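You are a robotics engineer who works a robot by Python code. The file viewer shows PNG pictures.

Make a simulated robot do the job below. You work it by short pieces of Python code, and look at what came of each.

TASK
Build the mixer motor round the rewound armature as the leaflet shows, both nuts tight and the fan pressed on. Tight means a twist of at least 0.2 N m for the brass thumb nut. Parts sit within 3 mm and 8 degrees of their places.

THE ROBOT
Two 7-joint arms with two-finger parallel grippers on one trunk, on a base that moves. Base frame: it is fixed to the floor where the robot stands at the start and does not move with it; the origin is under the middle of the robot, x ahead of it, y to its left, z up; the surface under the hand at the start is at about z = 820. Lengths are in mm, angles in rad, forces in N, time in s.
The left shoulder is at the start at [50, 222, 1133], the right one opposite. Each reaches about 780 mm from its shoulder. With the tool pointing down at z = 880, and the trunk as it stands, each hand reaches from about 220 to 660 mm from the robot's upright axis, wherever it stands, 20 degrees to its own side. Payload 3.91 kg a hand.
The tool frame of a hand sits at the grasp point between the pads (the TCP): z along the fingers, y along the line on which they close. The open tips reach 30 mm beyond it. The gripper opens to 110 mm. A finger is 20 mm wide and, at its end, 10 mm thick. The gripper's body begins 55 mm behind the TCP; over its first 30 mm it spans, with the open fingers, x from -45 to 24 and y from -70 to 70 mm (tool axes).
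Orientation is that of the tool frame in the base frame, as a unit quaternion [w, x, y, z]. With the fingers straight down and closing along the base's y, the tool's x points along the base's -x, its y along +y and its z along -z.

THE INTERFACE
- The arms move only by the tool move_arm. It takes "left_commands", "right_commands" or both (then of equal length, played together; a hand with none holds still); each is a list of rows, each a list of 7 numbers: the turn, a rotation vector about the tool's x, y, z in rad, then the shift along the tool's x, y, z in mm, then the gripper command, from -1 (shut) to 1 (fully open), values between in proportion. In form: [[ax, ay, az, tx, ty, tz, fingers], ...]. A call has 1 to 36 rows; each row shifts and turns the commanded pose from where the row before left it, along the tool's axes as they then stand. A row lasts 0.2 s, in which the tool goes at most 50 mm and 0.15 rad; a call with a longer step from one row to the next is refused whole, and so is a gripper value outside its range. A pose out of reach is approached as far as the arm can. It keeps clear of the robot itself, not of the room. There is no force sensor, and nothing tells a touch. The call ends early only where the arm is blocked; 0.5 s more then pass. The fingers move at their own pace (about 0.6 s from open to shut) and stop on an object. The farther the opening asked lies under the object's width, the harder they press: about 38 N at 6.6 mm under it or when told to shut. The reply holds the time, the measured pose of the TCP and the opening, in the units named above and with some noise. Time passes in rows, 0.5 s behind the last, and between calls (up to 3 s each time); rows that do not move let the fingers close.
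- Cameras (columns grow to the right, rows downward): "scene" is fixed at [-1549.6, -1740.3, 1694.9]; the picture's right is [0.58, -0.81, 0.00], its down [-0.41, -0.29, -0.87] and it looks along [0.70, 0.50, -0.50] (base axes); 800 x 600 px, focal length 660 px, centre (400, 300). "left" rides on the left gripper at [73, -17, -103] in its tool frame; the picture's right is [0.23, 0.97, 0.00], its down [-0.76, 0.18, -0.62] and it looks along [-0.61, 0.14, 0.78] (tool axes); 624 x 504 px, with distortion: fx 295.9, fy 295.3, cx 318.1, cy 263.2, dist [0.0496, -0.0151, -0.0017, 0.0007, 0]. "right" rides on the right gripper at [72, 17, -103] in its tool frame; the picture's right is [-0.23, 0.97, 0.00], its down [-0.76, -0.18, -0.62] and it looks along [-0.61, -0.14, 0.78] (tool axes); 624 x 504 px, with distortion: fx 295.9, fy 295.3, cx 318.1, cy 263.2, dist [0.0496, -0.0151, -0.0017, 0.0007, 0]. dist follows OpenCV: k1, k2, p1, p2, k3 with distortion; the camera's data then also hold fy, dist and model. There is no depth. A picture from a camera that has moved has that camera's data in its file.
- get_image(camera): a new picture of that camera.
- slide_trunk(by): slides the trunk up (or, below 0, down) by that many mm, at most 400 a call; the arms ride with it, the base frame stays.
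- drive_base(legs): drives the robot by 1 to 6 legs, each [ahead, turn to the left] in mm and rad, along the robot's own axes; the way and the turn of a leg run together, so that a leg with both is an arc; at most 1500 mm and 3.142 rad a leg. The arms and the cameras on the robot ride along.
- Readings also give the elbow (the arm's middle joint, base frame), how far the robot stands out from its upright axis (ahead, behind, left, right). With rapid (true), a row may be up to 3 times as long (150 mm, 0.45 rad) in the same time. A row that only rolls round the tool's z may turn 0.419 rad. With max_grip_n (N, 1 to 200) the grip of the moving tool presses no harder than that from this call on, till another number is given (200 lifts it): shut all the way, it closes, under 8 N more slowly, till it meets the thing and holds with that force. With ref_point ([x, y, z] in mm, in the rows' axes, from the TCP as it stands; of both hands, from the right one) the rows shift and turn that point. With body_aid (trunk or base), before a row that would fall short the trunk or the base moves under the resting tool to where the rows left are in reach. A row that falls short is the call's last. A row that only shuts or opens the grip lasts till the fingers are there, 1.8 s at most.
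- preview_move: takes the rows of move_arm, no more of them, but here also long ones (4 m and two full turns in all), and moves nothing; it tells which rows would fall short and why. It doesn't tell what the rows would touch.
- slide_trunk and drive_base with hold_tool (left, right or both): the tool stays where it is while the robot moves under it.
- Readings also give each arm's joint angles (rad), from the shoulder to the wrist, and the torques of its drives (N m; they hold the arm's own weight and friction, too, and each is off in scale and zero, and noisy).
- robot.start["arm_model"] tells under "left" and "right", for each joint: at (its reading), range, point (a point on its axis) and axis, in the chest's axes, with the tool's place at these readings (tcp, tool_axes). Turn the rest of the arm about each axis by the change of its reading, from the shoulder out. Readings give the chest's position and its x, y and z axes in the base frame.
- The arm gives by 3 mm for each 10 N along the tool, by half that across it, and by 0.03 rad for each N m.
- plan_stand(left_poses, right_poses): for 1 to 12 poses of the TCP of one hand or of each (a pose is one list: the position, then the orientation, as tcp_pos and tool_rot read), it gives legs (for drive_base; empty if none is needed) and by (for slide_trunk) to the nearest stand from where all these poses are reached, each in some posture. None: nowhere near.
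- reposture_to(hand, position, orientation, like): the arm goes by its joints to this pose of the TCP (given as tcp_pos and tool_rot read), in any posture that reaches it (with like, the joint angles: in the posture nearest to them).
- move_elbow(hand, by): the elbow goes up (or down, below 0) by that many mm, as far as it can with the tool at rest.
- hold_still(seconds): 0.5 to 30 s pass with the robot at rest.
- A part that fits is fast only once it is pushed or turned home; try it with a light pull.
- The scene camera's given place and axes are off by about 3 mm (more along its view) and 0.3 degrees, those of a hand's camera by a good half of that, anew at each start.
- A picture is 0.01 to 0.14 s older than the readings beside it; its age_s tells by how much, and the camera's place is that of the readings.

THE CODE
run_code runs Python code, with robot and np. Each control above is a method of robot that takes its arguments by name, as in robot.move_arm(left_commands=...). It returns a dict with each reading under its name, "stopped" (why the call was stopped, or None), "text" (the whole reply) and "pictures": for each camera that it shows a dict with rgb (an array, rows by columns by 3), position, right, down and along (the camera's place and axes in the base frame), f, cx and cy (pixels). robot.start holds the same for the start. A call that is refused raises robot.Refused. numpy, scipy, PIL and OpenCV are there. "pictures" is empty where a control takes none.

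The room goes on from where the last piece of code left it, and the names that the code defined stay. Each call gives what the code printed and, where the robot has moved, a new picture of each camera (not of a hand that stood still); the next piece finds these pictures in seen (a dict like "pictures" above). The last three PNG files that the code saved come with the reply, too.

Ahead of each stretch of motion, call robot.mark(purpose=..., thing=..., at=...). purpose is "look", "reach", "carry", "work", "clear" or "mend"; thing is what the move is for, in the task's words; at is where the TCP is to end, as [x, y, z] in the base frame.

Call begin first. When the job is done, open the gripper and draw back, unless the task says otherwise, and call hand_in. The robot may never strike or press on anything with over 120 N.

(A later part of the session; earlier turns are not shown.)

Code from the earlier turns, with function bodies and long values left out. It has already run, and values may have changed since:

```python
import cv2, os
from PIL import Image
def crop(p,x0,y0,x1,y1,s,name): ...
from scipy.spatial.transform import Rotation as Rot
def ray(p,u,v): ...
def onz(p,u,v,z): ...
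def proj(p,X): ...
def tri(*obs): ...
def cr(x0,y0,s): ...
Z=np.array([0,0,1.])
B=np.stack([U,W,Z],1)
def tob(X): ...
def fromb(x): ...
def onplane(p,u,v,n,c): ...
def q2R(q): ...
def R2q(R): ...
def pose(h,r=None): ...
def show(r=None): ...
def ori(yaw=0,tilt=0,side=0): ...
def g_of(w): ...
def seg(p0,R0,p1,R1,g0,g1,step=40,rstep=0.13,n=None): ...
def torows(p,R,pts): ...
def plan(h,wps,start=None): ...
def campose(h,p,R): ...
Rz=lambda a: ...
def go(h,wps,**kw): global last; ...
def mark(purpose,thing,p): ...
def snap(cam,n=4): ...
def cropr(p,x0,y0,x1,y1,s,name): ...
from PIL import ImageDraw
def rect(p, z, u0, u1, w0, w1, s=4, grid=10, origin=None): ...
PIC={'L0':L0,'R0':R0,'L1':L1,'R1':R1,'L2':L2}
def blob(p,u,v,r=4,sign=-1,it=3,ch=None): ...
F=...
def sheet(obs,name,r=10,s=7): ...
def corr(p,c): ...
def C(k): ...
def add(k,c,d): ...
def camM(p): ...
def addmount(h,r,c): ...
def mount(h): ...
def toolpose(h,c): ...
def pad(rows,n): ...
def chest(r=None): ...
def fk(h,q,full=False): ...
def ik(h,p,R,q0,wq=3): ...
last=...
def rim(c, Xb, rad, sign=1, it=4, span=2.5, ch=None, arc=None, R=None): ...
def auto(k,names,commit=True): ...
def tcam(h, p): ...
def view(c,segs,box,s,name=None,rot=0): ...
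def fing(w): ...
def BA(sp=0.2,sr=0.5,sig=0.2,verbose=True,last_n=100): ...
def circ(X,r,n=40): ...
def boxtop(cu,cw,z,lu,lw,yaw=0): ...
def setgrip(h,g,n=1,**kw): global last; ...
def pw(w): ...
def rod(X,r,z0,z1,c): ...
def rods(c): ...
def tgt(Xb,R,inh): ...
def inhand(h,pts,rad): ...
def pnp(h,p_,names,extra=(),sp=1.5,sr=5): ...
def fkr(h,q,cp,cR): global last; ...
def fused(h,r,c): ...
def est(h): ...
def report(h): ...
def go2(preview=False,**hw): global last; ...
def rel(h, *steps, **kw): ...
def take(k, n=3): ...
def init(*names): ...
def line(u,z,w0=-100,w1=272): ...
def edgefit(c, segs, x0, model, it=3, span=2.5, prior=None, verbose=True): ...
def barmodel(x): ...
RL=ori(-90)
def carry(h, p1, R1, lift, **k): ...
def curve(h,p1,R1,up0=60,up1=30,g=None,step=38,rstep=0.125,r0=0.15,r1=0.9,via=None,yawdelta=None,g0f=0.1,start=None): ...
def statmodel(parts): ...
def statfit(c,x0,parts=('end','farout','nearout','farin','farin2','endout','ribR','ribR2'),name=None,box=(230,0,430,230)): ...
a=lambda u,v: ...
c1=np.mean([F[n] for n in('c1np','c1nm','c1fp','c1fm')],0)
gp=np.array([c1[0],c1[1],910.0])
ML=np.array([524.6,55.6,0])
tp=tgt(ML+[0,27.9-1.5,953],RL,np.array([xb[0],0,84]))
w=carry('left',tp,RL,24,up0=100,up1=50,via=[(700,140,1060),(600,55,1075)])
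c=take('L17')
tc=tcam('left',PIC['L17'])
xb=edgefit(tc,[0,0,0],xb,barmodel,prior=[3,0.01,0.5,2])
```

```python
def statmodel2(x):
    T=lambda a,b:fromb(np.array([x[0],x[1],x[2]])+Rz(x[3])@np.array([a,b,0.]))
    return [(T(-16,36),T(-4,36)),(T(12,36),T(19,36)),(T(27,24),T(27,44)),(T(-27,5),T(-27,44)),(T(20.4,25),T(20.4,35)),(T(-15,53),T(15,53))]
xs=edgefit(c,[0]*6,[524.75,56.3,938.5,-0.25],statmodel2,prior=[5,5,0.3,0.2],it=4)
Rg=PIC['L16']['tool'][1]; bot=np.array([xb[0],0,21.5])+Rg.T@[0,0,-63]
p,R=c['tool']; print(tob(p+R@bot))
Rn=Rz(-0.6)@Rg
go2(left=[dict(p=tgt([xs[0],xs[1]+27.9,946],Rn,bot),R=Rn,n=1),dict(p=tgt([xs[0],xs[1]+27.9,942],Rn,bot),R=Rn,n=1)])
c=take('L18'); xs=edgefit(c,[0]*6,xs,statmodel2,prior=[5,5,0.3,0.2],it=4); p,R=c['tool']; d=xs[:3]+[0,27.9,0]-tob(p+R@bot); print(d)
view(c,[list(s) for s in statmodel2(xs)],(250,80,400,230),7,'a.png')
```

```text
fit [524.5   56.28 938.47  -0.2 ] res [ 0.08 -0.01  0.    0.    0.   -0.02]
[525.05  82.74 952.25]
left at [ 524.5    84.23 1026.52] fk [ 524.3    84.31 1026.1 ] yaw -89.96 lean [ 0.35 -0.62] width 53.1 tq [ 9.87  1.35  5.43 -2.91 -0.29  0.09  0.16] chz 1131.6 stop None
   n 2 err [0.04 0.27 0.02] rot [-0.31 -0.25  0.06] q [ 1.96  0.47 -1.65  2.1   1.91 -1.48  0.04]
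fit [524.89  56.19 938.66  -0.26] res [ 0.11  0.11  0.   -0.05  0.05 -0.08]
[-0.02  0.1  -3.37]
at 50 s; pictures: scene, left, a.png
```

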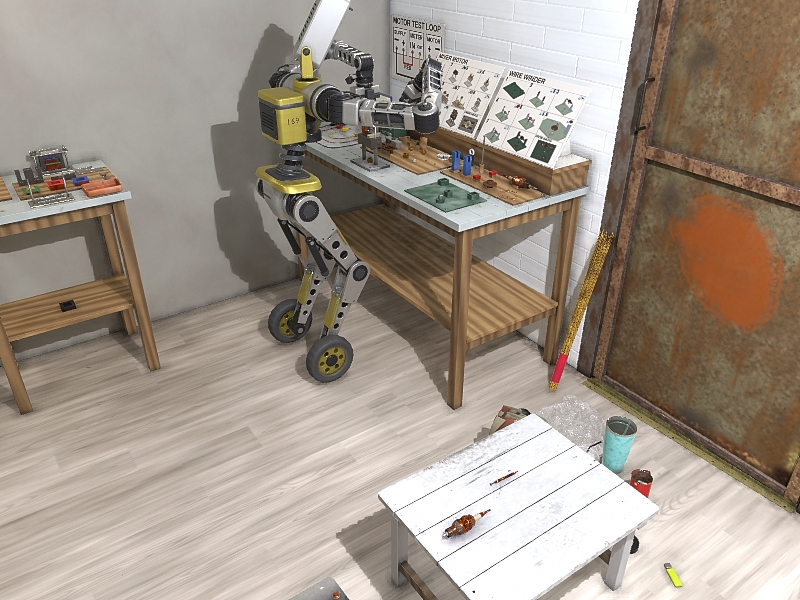

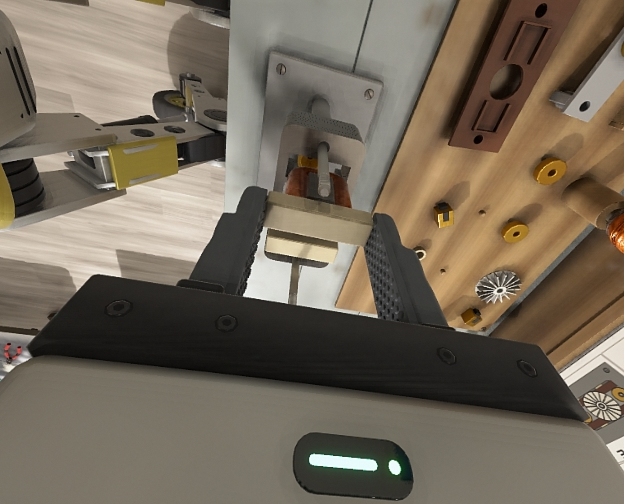

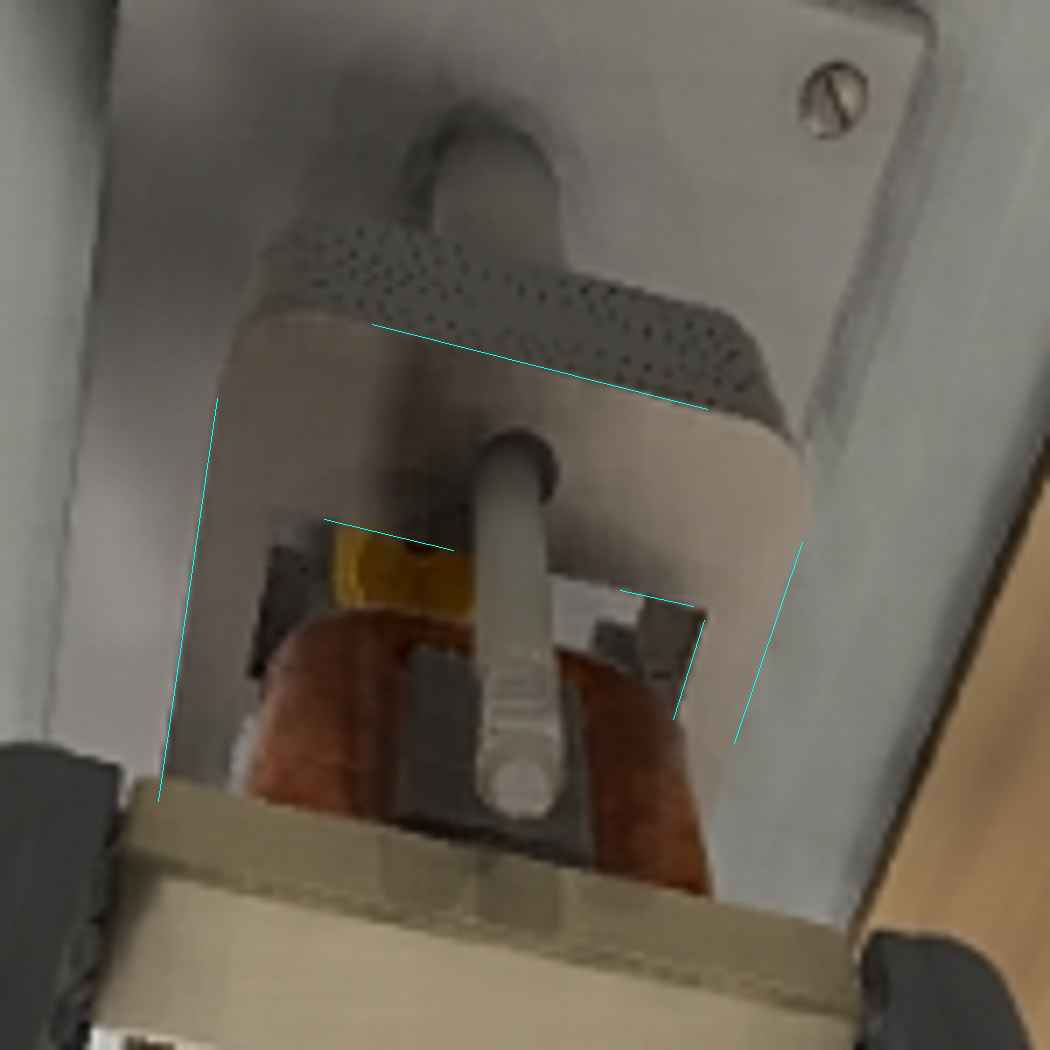

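```python
z0=tob(est('left')[0])[2]
rel('left',((0,0,-16),3))
z1=tob(est('left')[0])[2]
if z0-z1>14:
    rel('left',((0.2,-0.2,-32),4),((0,0,970-(z1-32)),3))
c=take('L19'); tc=tcam('left',PIC['L19']); edgefit(tc,[0,0,0],xb,barmodel,prior=[3,0.01,0.5,2])
cR=take('R19',6); cropr(PIC['R19'],300,120,400,220,10,'b.png')
```

```text
left at [ 523.83   83.24 1018.34] fk [ 524.25   83.59 1018.44] yaw -89.94 lean [ 0.49 -0.76] width 53.1 tq [ 5.34 -1.09  1.23 -1.62 -0.36  0.36  0.12] chz 1132.4 stop None
   n 3 err [-0.67 -0.99  7.81] rot [-0.14 -0.14  0.02] q [ 1.94  0.46 -1.66  2.11  1.89 -1.46  0.05]
fit [ 0.31 -0.   20.68  0.27] res [-0.7  -0.01  1.19]
at 50 s; pictures: scene, left, b.png
```

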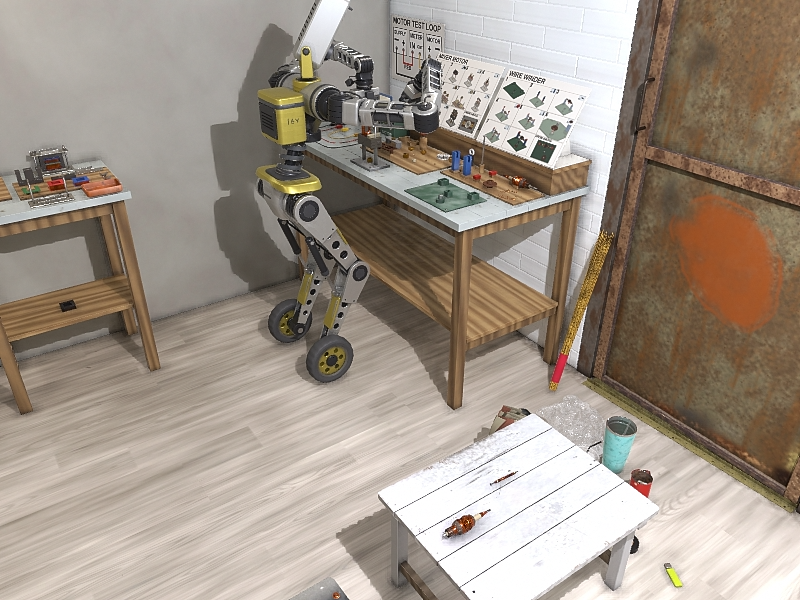

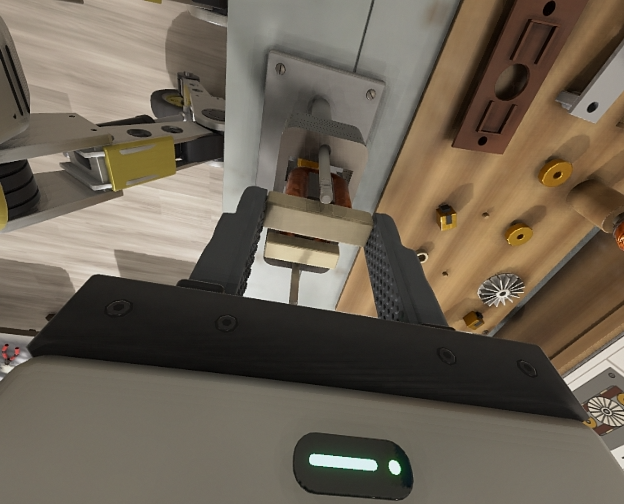

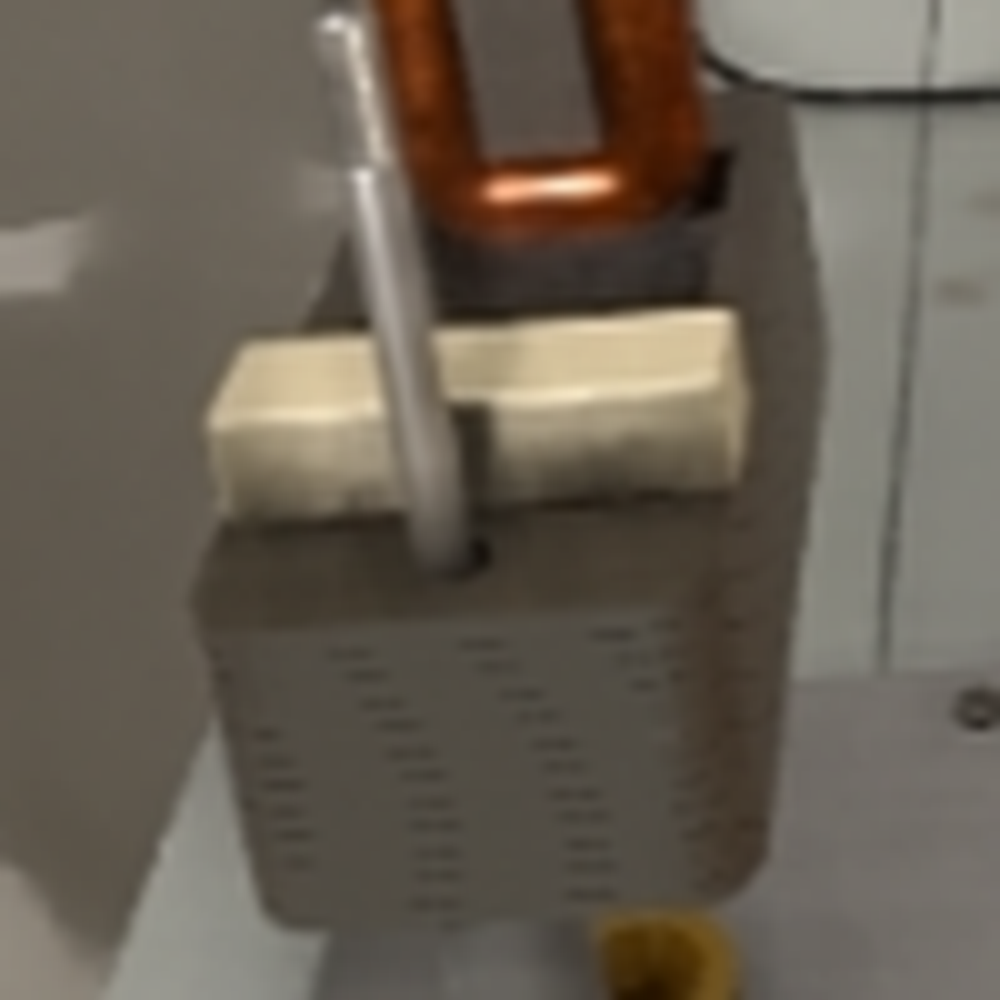

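```python
xs=edgefit(c,[0]*6,xs,statmodel2,prior=[5,5,0.3,0.2],it=4); p,R=c['tool']; d=xs[:3]+[0,27.9,0]-tob(p+R@bot); print(d)
def gain(p,k=1.6): return dict(p,rgb=np.clip(255*(p['rgb']/255.*k)**0.8,0,255).astype(np.uint8))
view(gain(c),[list(s) for s in statmodel2(xs)],(265,130,375,225),11,'a.png')
view(gain(C('L13')),[],(265,130,375,225),11,'c.png')
def T(a,b,z=0): return fromb(np.array(xs[:3])+[-0.6,1.3,0]+Rz(xs[3])@np.array([a,b,z]))
sg=[[T(-20.4,36),T(20.4,36),T(20.4,20),T(16,20),T(16,16),T(20.4,16),T(20.4,-16)],[T(-20.4,36),T(-20.4,20),T(-16,20),T(-16,16),T(-20.4,16),T(-20.4,-16)],[T(-27,45),T(-27,-45)],[T(27,45),T(27,-45)]]
view(gain(cR),sg,(315,170,385,260),13,'b.png',180)
```

```text
fit [524.85  55.97 938.63  -0.21] res [ 0.02 -0.05 -0.09 -0.01  0.01  0.1 ]
[0.43 1.09 4.78]
at 50 s; pictures: a.png, c.png, b.png
```

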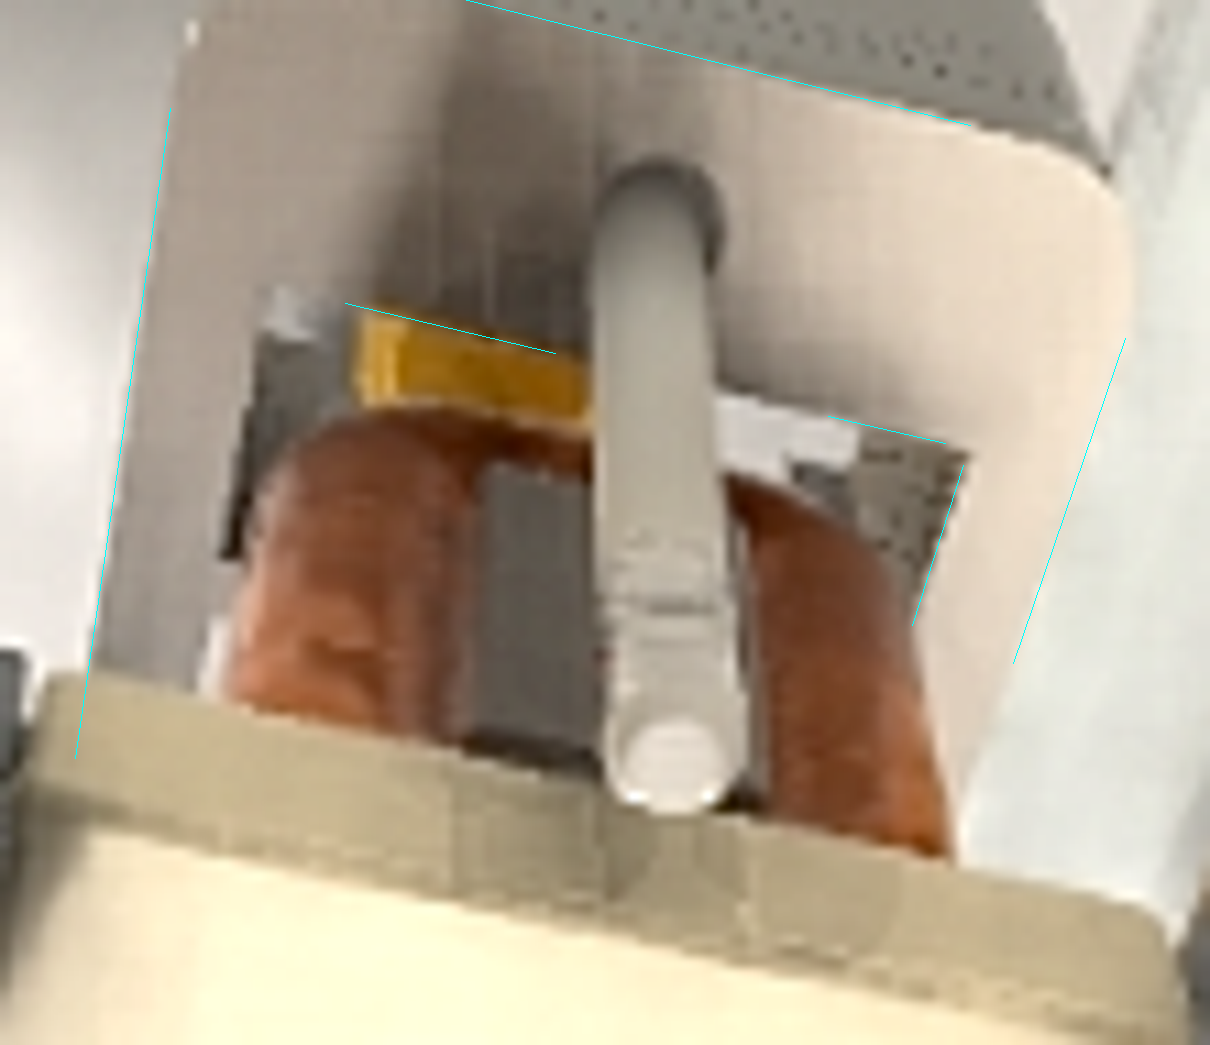

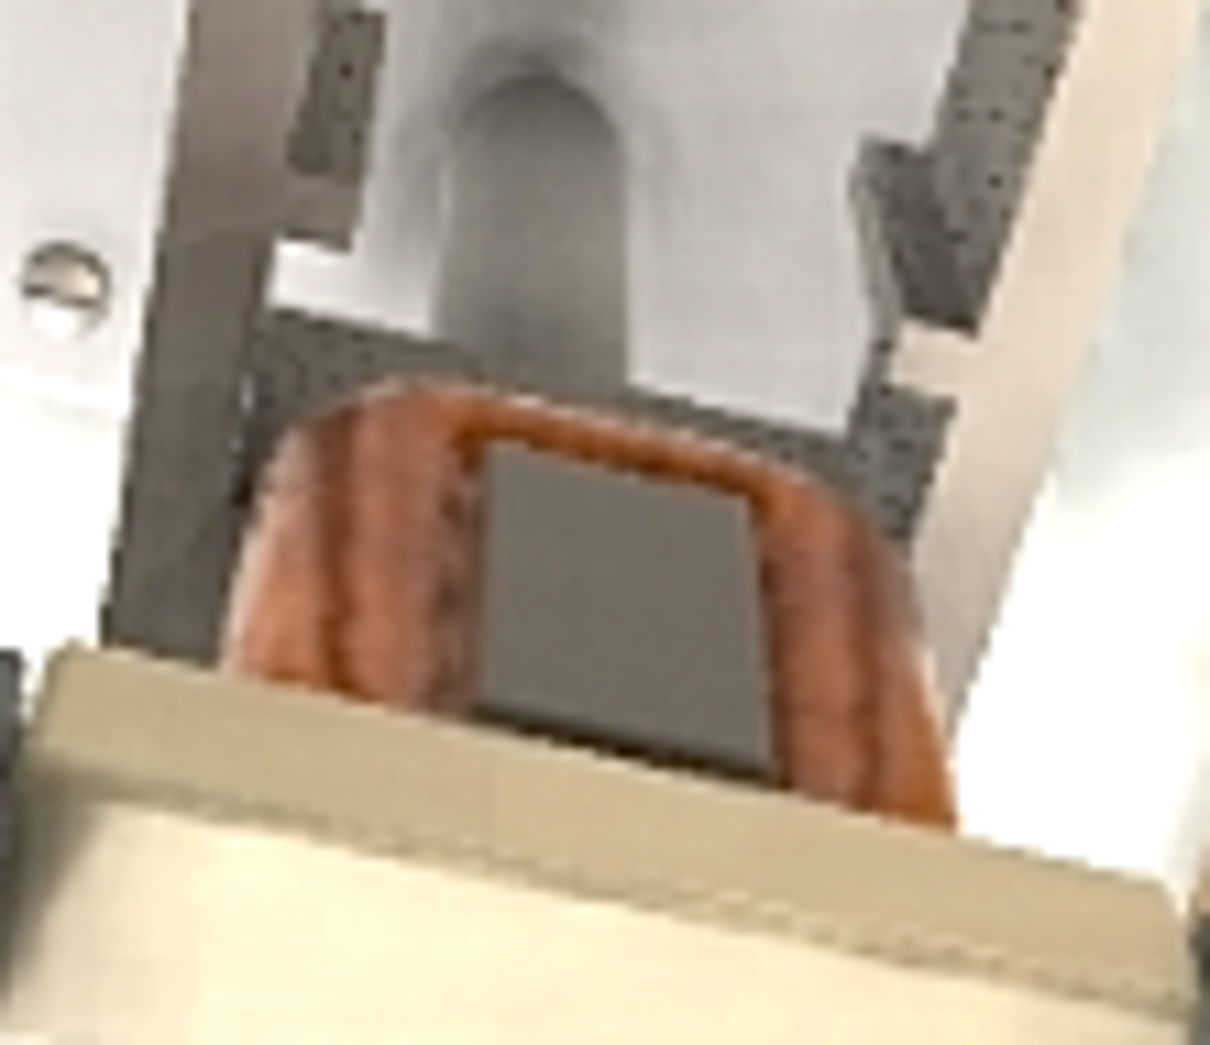

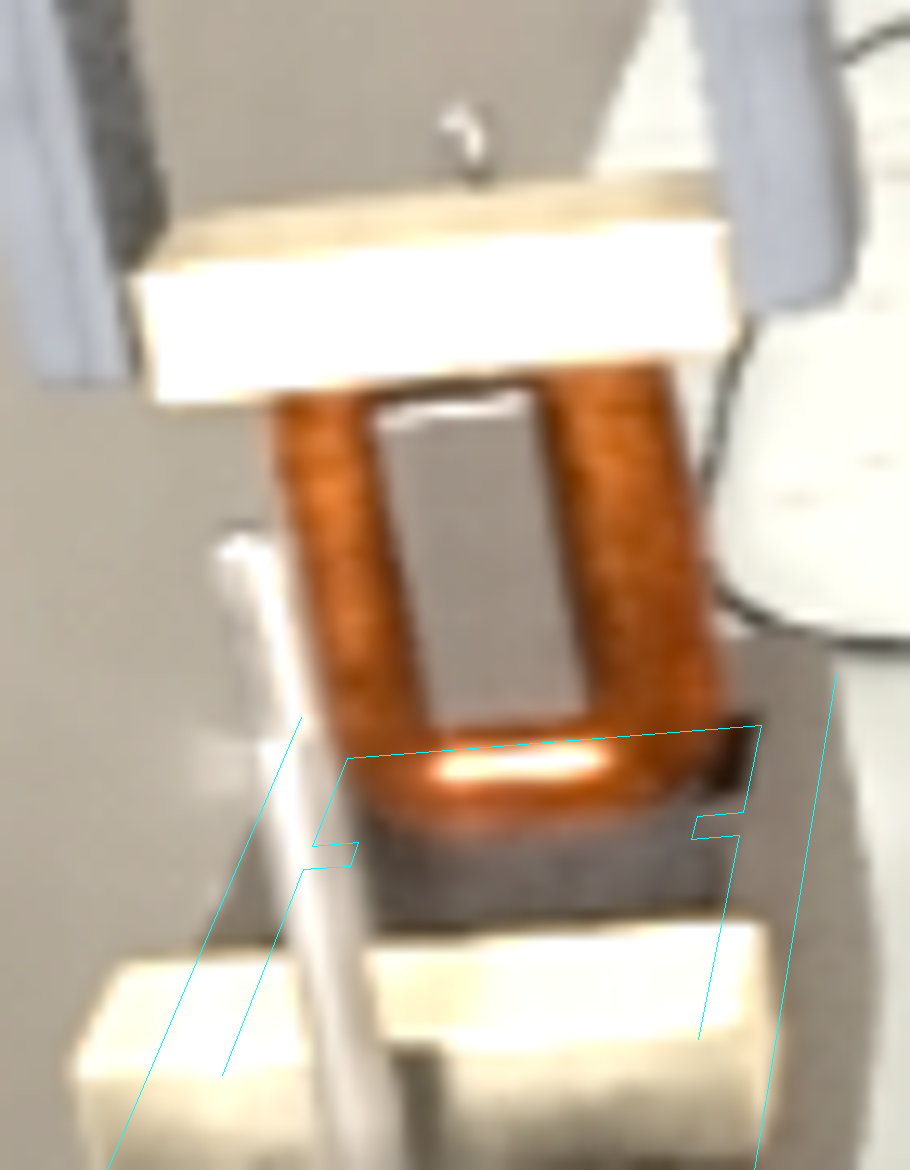

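```python
bot=np.array([0.2,0,21.3])+Rg.T@[0,0,-58.7]
mark('mend','second field coil caught on the pocket rim',(524.5,84.5,1020))
p,R=est('left'); b0=tob(p+R@bot); Rn=Rz(-0.6)@Rg
Rn=Rot.from_matrix(np.array([Rn,R])).mean([0.6,0.4]).as_matrix()
go2(left=[dict(p=tob(p)+[0,0,9.5],R=R,n=1),dict(p=tgt(b0+[0.2,0.6,9.5],Rn,bot),R=Rn,n=1)])
c=take('L20'); xs=edgefit(c,[0]*6,xs,statmodel2,prior=[5,5,0.3,0.2],it=4); p,R=c['tool']; d=xs[:3]+[0,27.9,0]-tob(p+R@bot); print(d)
```

```text
left at [ 524.43   83.68 1019.85] fk [ 524.49   83.63 1019.42] yaw -89.90 lean [-0.   -0.39] width 53.1 tq [ 9.92  1.04  5.83 -2.94 -0.18 -0.06  0.03] chz 1131.3 stop None
   n 2 err [ 0.09  0.24 -8.01] rot [0.09 0.25 0.08] q [ 1.94  0.46 -1.65  2.1   1.9  -1.47  0.04]
fit [524.87  55.88 938.69  -0.22] res [ 0.06 -0.11  0.17 -0.04  0.06  0.07]
[ 0.55  0.15 -1.13]
at 51 s; pictures: scene
```

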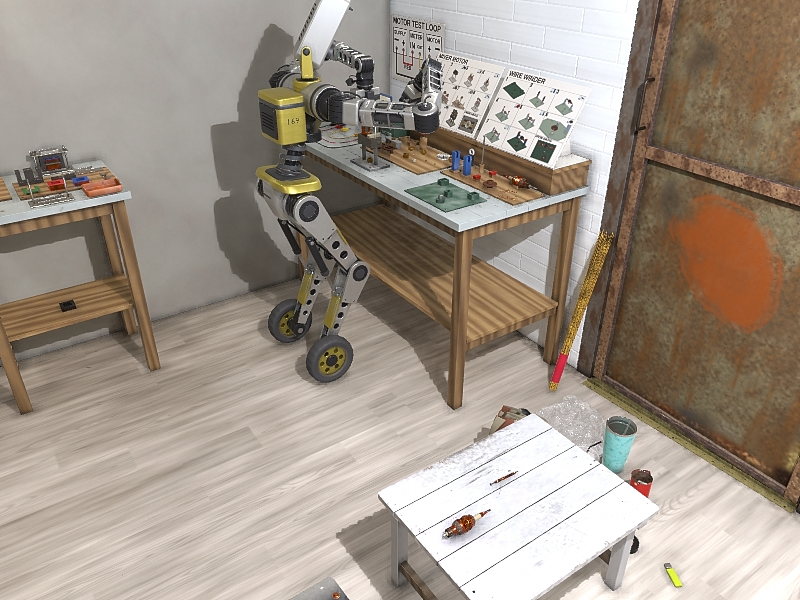

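```python
mark('carry','second field coil',(525,84,973))
z0=tob(est('left')[0])[2]
rel('left',((0.5,0.5,0),1),((0,0,-6),2))
z1=tob(est('left')[0])[2]
c=take('L21'); xs=edgefit(c,[0]*6,xs,statmodel2,prior=[5,5,0.3,0.2],it=4); p,R=c['tool']; d=xs[:3]+[0,27.9,0]-tob(p+R@bot); print(d)
if z0-z1>4.5:
    rel('left',((0,0,-34),5),((0,0,970.3-(z1-34)),3))
    c=take('L21'); tc=tcam('left',PIC['L21']); edgefit(tc,[0,0,0],xb,barmodel,prior=[3,0.01,0.5,2])
    cR=take('R21',6); cropr(PIC['R21'],300,120,400,220,10,'b.png')
```

```text
left at [ 525.18   83.88 1013.96] fk [ 525.07   83.68 1013.97] yaw -89.85 lean [ 0.05 -0.42] width 53.1 tq [ 9.53 -0.04  5.58 -2.75 -0.26  0.11  0.05] chz 1131.5 stop None
   n 3 err [ 0.27 -0.29  0.13] rot [-0.03 -0.05  0.05] q [ 1.93  0.46 -1.66  2.11  1.88 -1.46  0.04]
fit [524.77  56.01 938.62  -0.23] res [-0.    0.09 -0.03  0.04  0.03 -0.1 ]
[-0.38  0.11  4.66]
left at [525.11  84.19 973.14] fk [525.88  84.72 973.27] yaw -89.88 lean [ 0.11 -0.42] width 53.1 tq [ 8.32 -0.24  4.05 -1.96 -0.31  0.09  0.12] chz 1133.8 stop None
   n 8 err [-0.07  0.31  2.84] rot [ 0.01 -0.06 -0.03] q [ 1.86  0.45 -1.74  2.13  1.77 -1.39  0.07]
fit [-0.03  0.   21.01 -0.32] res [-0.77 -0.12  0.61]
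at 54 s; pictures: scene, left, b.png
```

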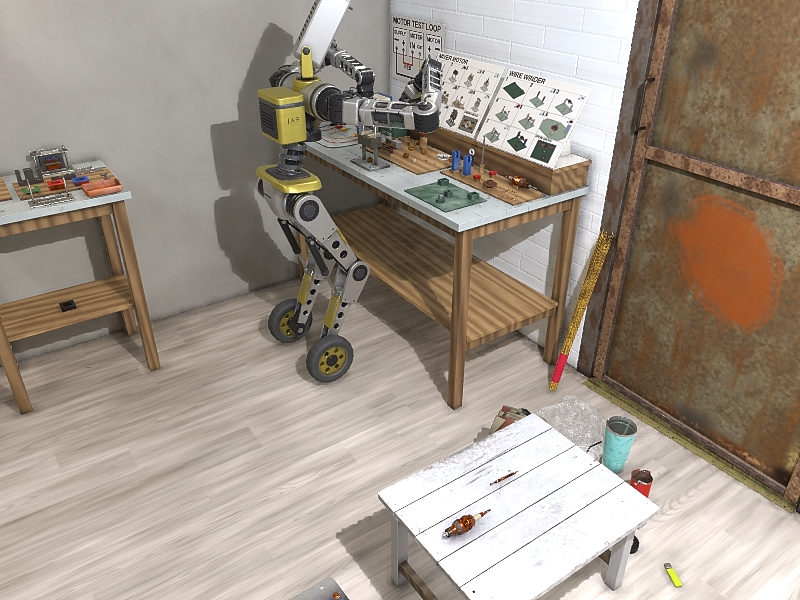

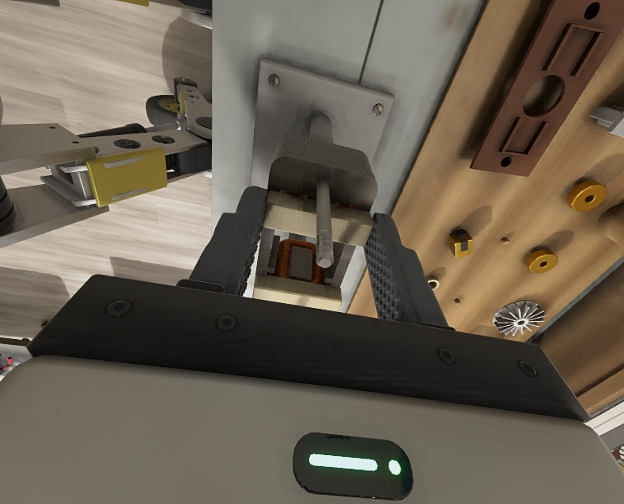

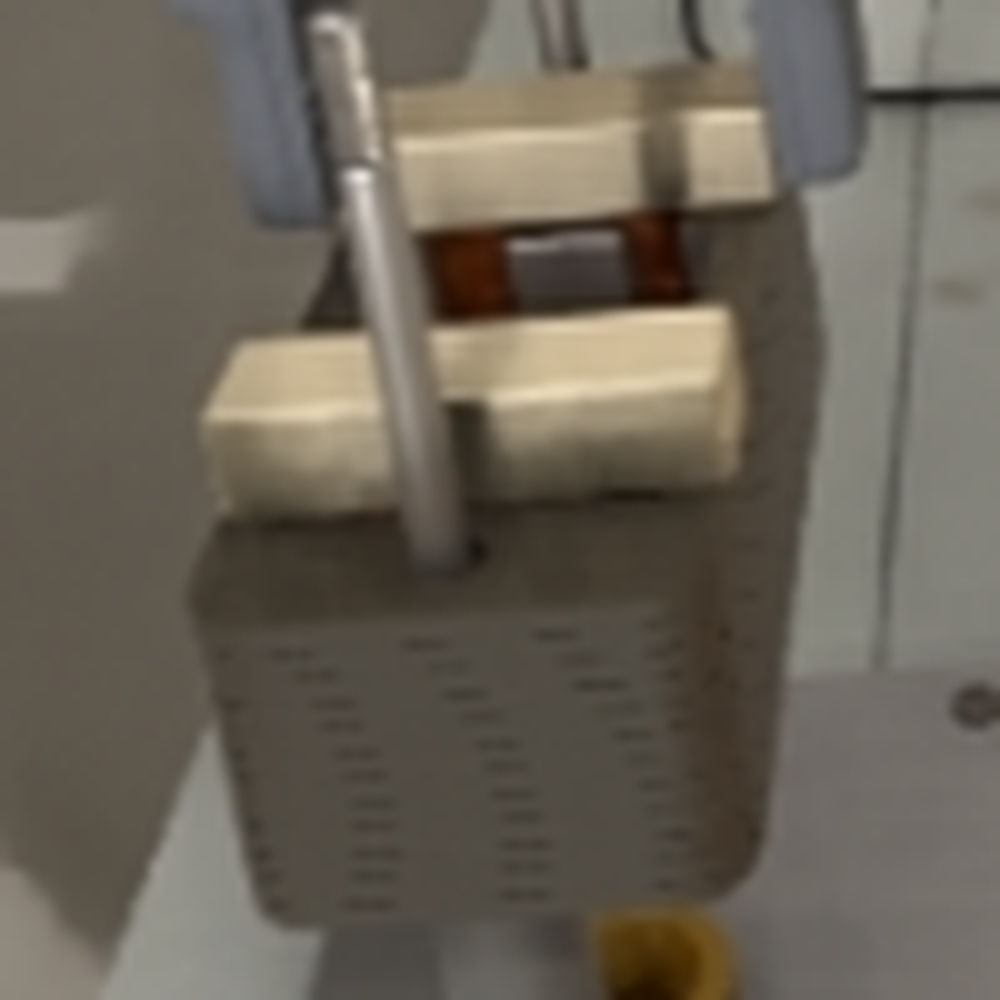

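```python
def sil(c,A0,A1,prof):
    # silhouette of a body of revolution along bench axis A0->A1; prof: list of (z, r)
    A0,A1=np.array(A0,float),np.array(A1,float); out=[]
    for s in (1,-1):
        pts=[]
        for z,r in prof:
            X=fromb(A0+(A1-A0)*(z-A0[2])/(A1[2]-A0[2])); n=np.cross(X-c['position'],Z); n/=np.linalg.norm(n); pts.append(X+s*r*n)
        out.append(pts)
    return out
A0=np.array([813,81,826.]);A1=np.array([813.4,80.7,1005.])
def ruler(c,A0,A1,zs,r):
    return [(circ(A0+(A1-A0)*(z-A0[2])/(A1[2]-A0[2]),r),'lime') for z in zs]
def sideview(c,Xc,name=None,hw=30,z0=820,z1=1015,s=6,axis=None):
    # picture resampled onto the upright plane through Xc that faces the camera
    d=tob(fromb(Xc)-c['position']); d[2]=0; d/=np.linalg.norm(d); t=np.array([d[1],-d[0],0])
    zs=z1-(np.arange(int((z1-z0)*s))+.5)/s; ts=-hw+(np.arange(int(2*hw*s))+.5)/s; ZZ,TT=np.meshgrid(zs,ts,indexing='ij')
    X=(np.array([Xc[0],Xc[1],0])+TT[...,None]*t+ZZ[...,None]*Z).reshape(-1,3)@B.T; q=proj(c,X).reshape(*ZZ.shape,2).astype(np.float32)
    im=Image.fromarray(cv2.remap(c['rgb'],q[...,0],q[...,1],cv2.INTER_CUBIC)); dr=ImageDraw.Draw(im,'RGBA')
    for z in range(int(np.ceil(z0/10)*10),int(z1),10): y=(z1-z)*s; dr.line([(0,y),(im.width,y)],fill=(0,255,255,60)); dr.text((1,y),str(z),fill='red')
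    for x in range(-(int(hw)//10)*10,int(hw)+1,10): dr.line([((x+hw)*s,0),((x+hw)*s,im.height)],fill=(0,255,255,110 if x==0 else 50))
    dr.text((40,2),'right=%s elev %.0f'%(t[:2].round(2),np.degrees(np.arctan2(c['position'][2]-Xc[2],np.linalg.norm((fromb(Xc)-c['position'])[:2])))),fill='yellow')
    if name: im.save(name)
    return im
def row(ims,name):
    im=Image.new('RGB',(sum(i.width for i in ims),max(i.height for i in ims))); x=0
    for i in ims: im.paste(i,(x,0)); x+=i.width
    im.save(name)
row([sideview(C(k),[813,81,930]) for k in ('R21','R1','L1','R6')],'a.png')
```

```text
at 54 s; pictures: a.png
```

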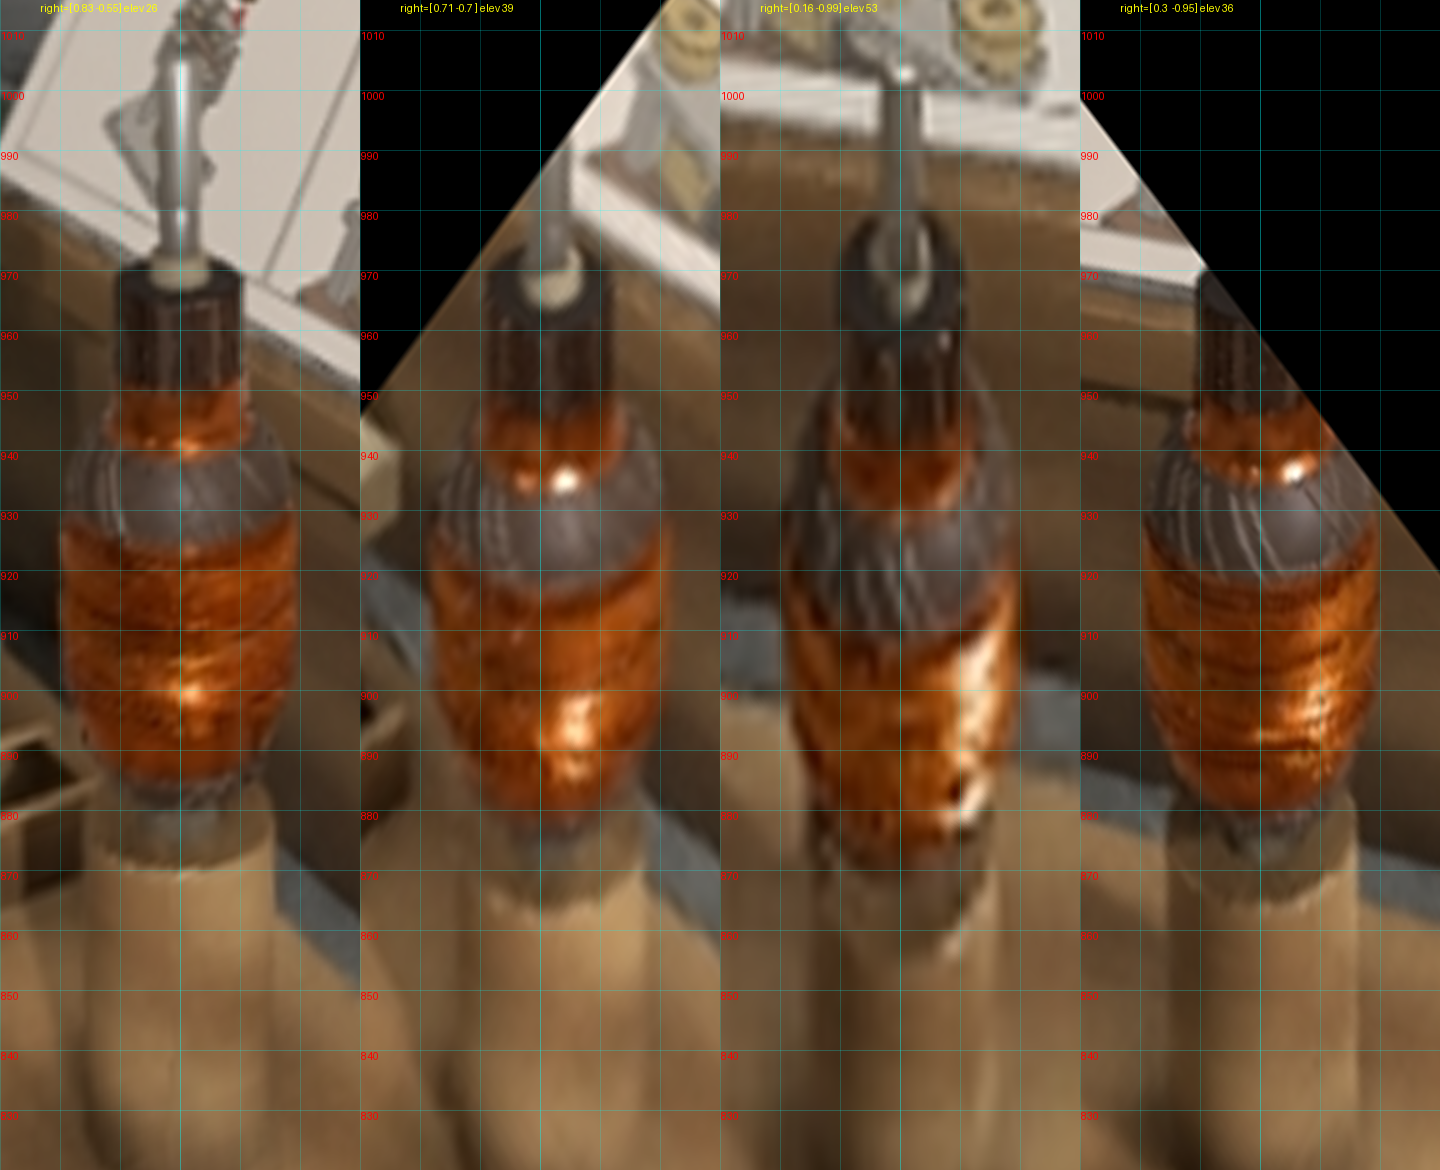

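```python
mark('clear','second field coil',(525,84,1010))
setgrip('left',g_of(67))
RA=ori(-10,15); cp_=np.array([813,81,961.]); gA=tgt(cp_,RA,np.array([0,0,23.]))
for z in (0,60): print(ik('left',fromb(gA+[0,0,z]),RA,np.array(last['left_joint angles']),wq=0.5))
w=carry('left',gA+[-3,0,32],RA,36,up0=90,up1=80,g=g_of(44),r0=0.12,r1=0.8,g0f=0.25); pw(w)
mark('reach','rewound armature',gA)
go2(left=w)
c=take('L22'); row([sideview(c,[813,81,930]),sideview(take('R22'),[813,81,930])],'a.png')
```

```text
width 67.3 at [525.42  84.13 970.24] tq [ 9.82  0.99  5.91 -1.81 -0.23  0.08  0.1 ]
(array([ 1.76,  0.18, -1.82,  1.05,  1.67, -1.28,  0.7 ]), np.float64(0.0020636923086761777), np.float64(0.578406379374131))
(array([ 1.86,  0.16, -1.78,  0.99,  1.74, -1.38,  0.65]), np.float64(0.0024728157450465862), np.float64(0.5597720445303224))
[[525.0, 84.0, 979.0], [525.0, 84.0, 991.0], [525.0, 84.0, 1006.0], [527.0, 84.0, 1019.0], [537.0, 84.0, 1036.0], [552.0, 84.0, 1048.0], [569.0, 84.0, 1057.0], [587.0, 84.0, 1063.0], [606.0, 84.0, 1068.0], [625.0, 83.0, 1071.0], [644.0, 83.0, 1074.0], [663.0, 83.0, 1074.0], [682.0, 83.0, 1074.0], [702.0, 83.0, 1073.0], [721.0, 83.0, 1071.0], [740.0, 83.0, 1067.0], [758.0, 82.0, 1061.0], [776.0, 82.0, 1053.0], [791.0, 82.0, 1042.0], [801.0, 82.0, 1029.0], [804.0, 82.0, 1019.0], [804.0, 82.0, 1015.0]]
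left at [ 804.42   80.49 1014.87] fk [ 803.63   80.63 1014.45] yaw -10.43 lean [14.3  -2.32] width 44.4 tq [14.83  1.61  4.94 -2.51 -0.33  0.26  0.14] chz 1134.3 stop None
   n 22 err [ 0.29 -1.54 -0.35] rot [ 0.36  0.3  -0.35] q [ 1.83  0.16 -1.84  1.03  1.75 -1.32  0.67]
at 59 s; pictures: scene, left, a.png
```

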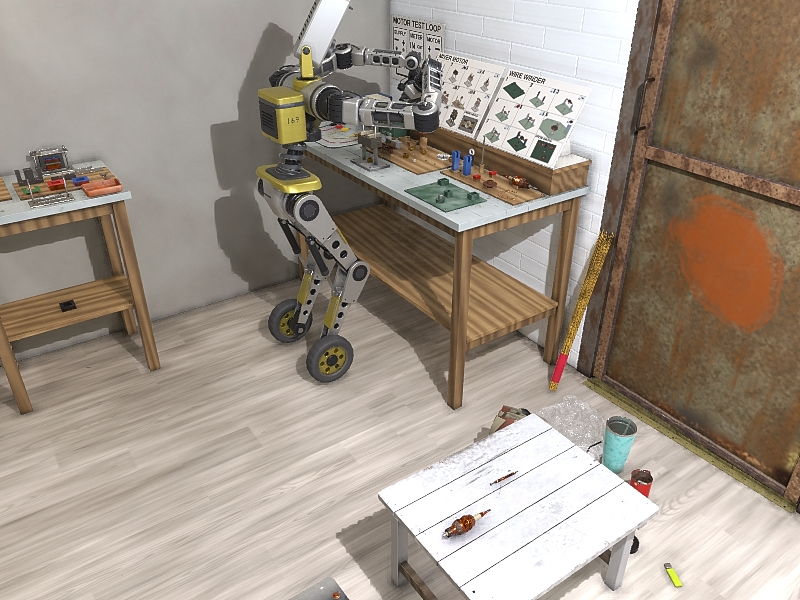

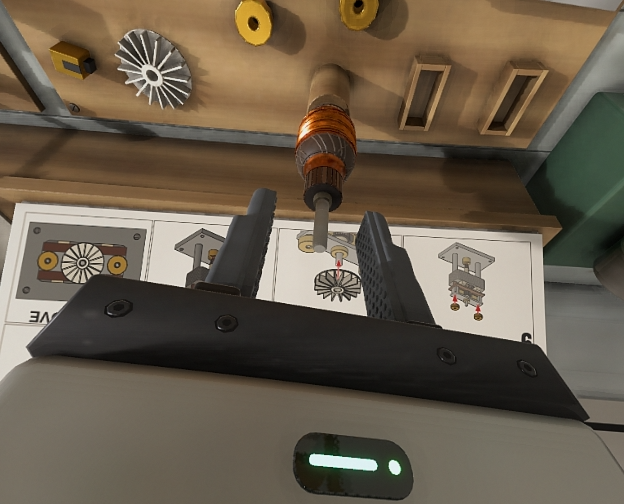

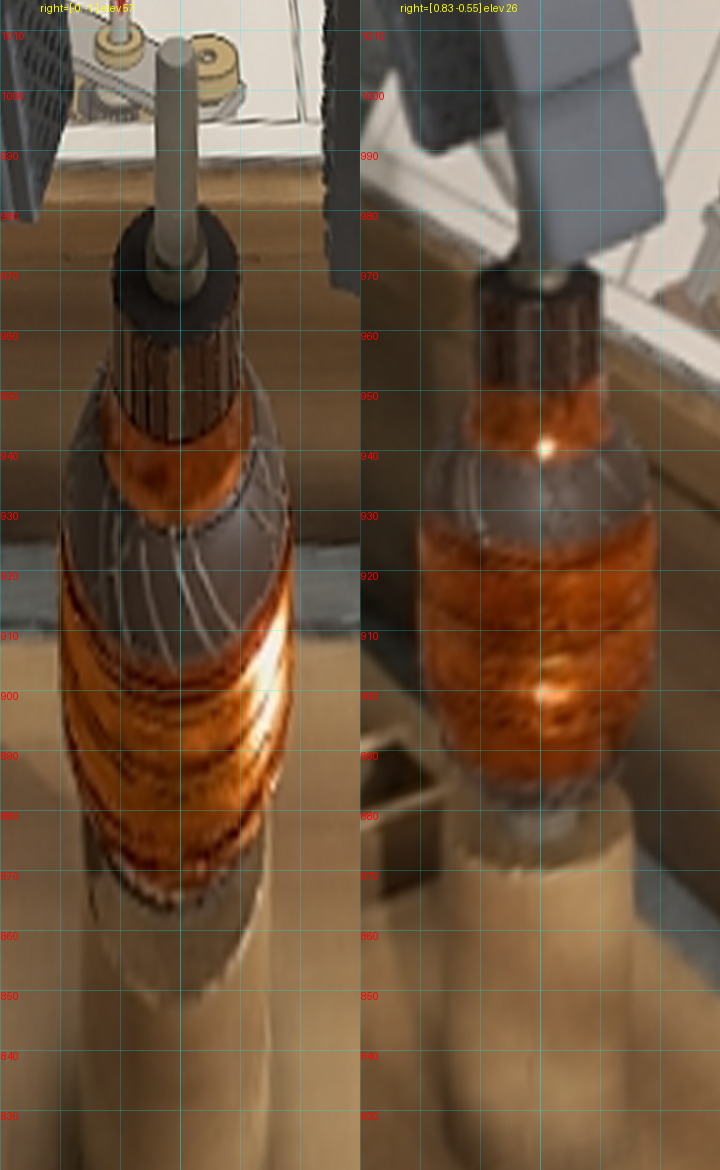

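```python
gA=tgt([813,81.6,961.5],RA,np.array([0,0,23.]))
go2(left=[dict(p=gA+[0,0,12],R=RA,n=1),dict(p=gA+[0,0,3],n=1),dict(p=gA,n=1)])
c=take('L23'); cR=take('R23')
row([sideview(c,[813,81,930]),sideview(cR,[813,81,930])],'a.png')
p,R=c['tool']; print(R.T@(fromb([813,81.6,961])-p))
```

```text
left at [807.95  82.12 984.21] fk [807.26  82.33 984.17] yaw -9.79 lean [14.81 -2.52] width 44.4 tq [14.26  0.3   5.05 -2.95 -0.28  0.13  0.02] chz 1134.3 stop None
   n 3 err [ 0.82 -0.52  0.49] rot [-0.   -0.2   0.22] q [ 1.78  0.17 -1.85  1.05  1.7  -1.26  0.69]
[ 1.2   0.33 23.73]
at 60 s; pictures: scene, left, a.png
```

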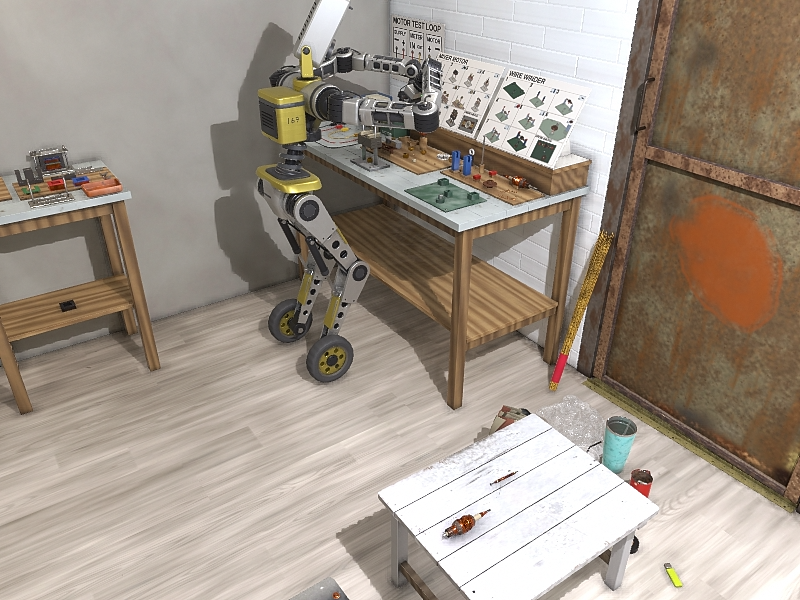

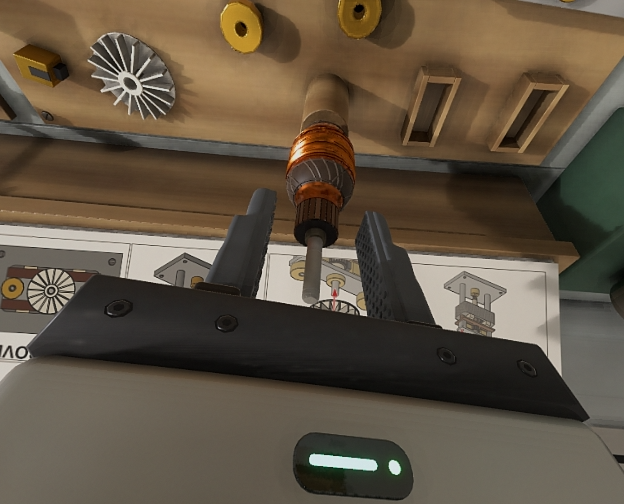

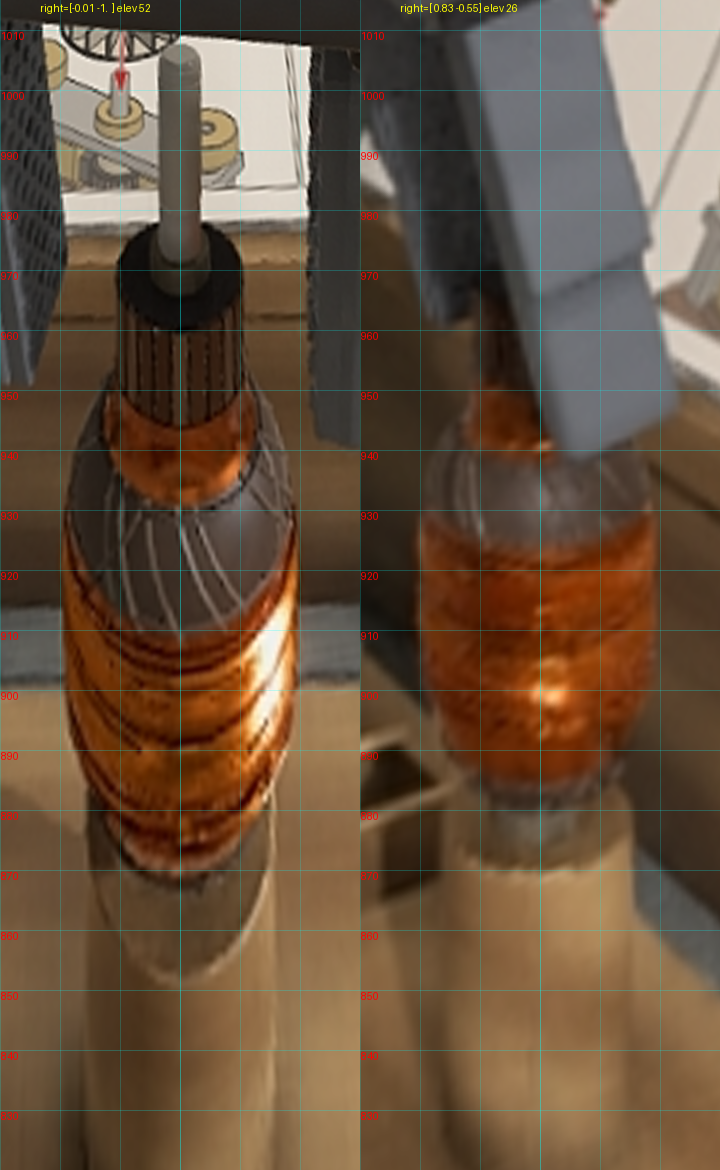

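```python
setgrip('left',-1)
c=take('L24'); p,R=c['tool']
aTop=R.T@(fromb([813,81.0,969])-p); aAx=R.T@np.array([0,0,-1.]); aTop[1]=0; print(aTop,aAx)
aBot=aTop+aAx*141
Rn=Rz(9.8)@R
tp=tgt([524.6,56.2,962],Rn,aBot)
w=carry('left',tp,Rn,62,up0=50,up1=25,via=[(700,70,1150)]); pw(w)
mark('carry','rewound armature',tp)
go2(left=w)
c=take('L25'); cR=take('R25')
row([sideview(c,[524,56.5,1000],z0=920,z1=1140,s=5),sideview(cR,[524,57.5,1000],z0=920,z1=1140,s=5)],'a.png')
```

```text
width 21.3 at [807.89  82.04 984.27] tq [14.29  0.94  4.93 -2.59 -0.29  0.21  0.09]
[-1.03  0.   16.1 ] [ 0.26 -0.    0.97]
[[808.0, 82.0, 992.0], [808.0, 82.0, 1003.0], [808.0, 82.0, 1016.0], [808.0, 82.0, 1031.0], [808.0, 82.0, 1046.0], [800.0, 81.0, 1069.0], [774.0, 79.0, 1092.0], [743.0, 76.0, 1108.0], [710.0, 72.0, 1119.0], [676.0, 69.0, 1127.0], [641.0, 66.0, 1132.0], [606.0, 63.0, 1134.0], [571.0, 60.0, 1134.0], [540.0, 58.0, 1130.0], [523.0, 56.0, 1123.0], [519.0, 56.0, 1118.0]]
left at [ 517.43   57.09 1117.48] fk [ 517.07   57.3  1117.25] yaw -0.13 lean [15.31 -0.2 ] width 21.3 tq [ 8.66  2.5   5.56 -6.15 -0.78 -0.02  0.15] chz 1132.8 stop None
   n 16 err [-1.96  0.9  -0.79] rot [-0.2  -0.3  -0.19] q [ 2.33  0.36 -1.64  2.07  2.02 -1.45  1.66]
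at 64 s; pictures: scene, left, a.png
```

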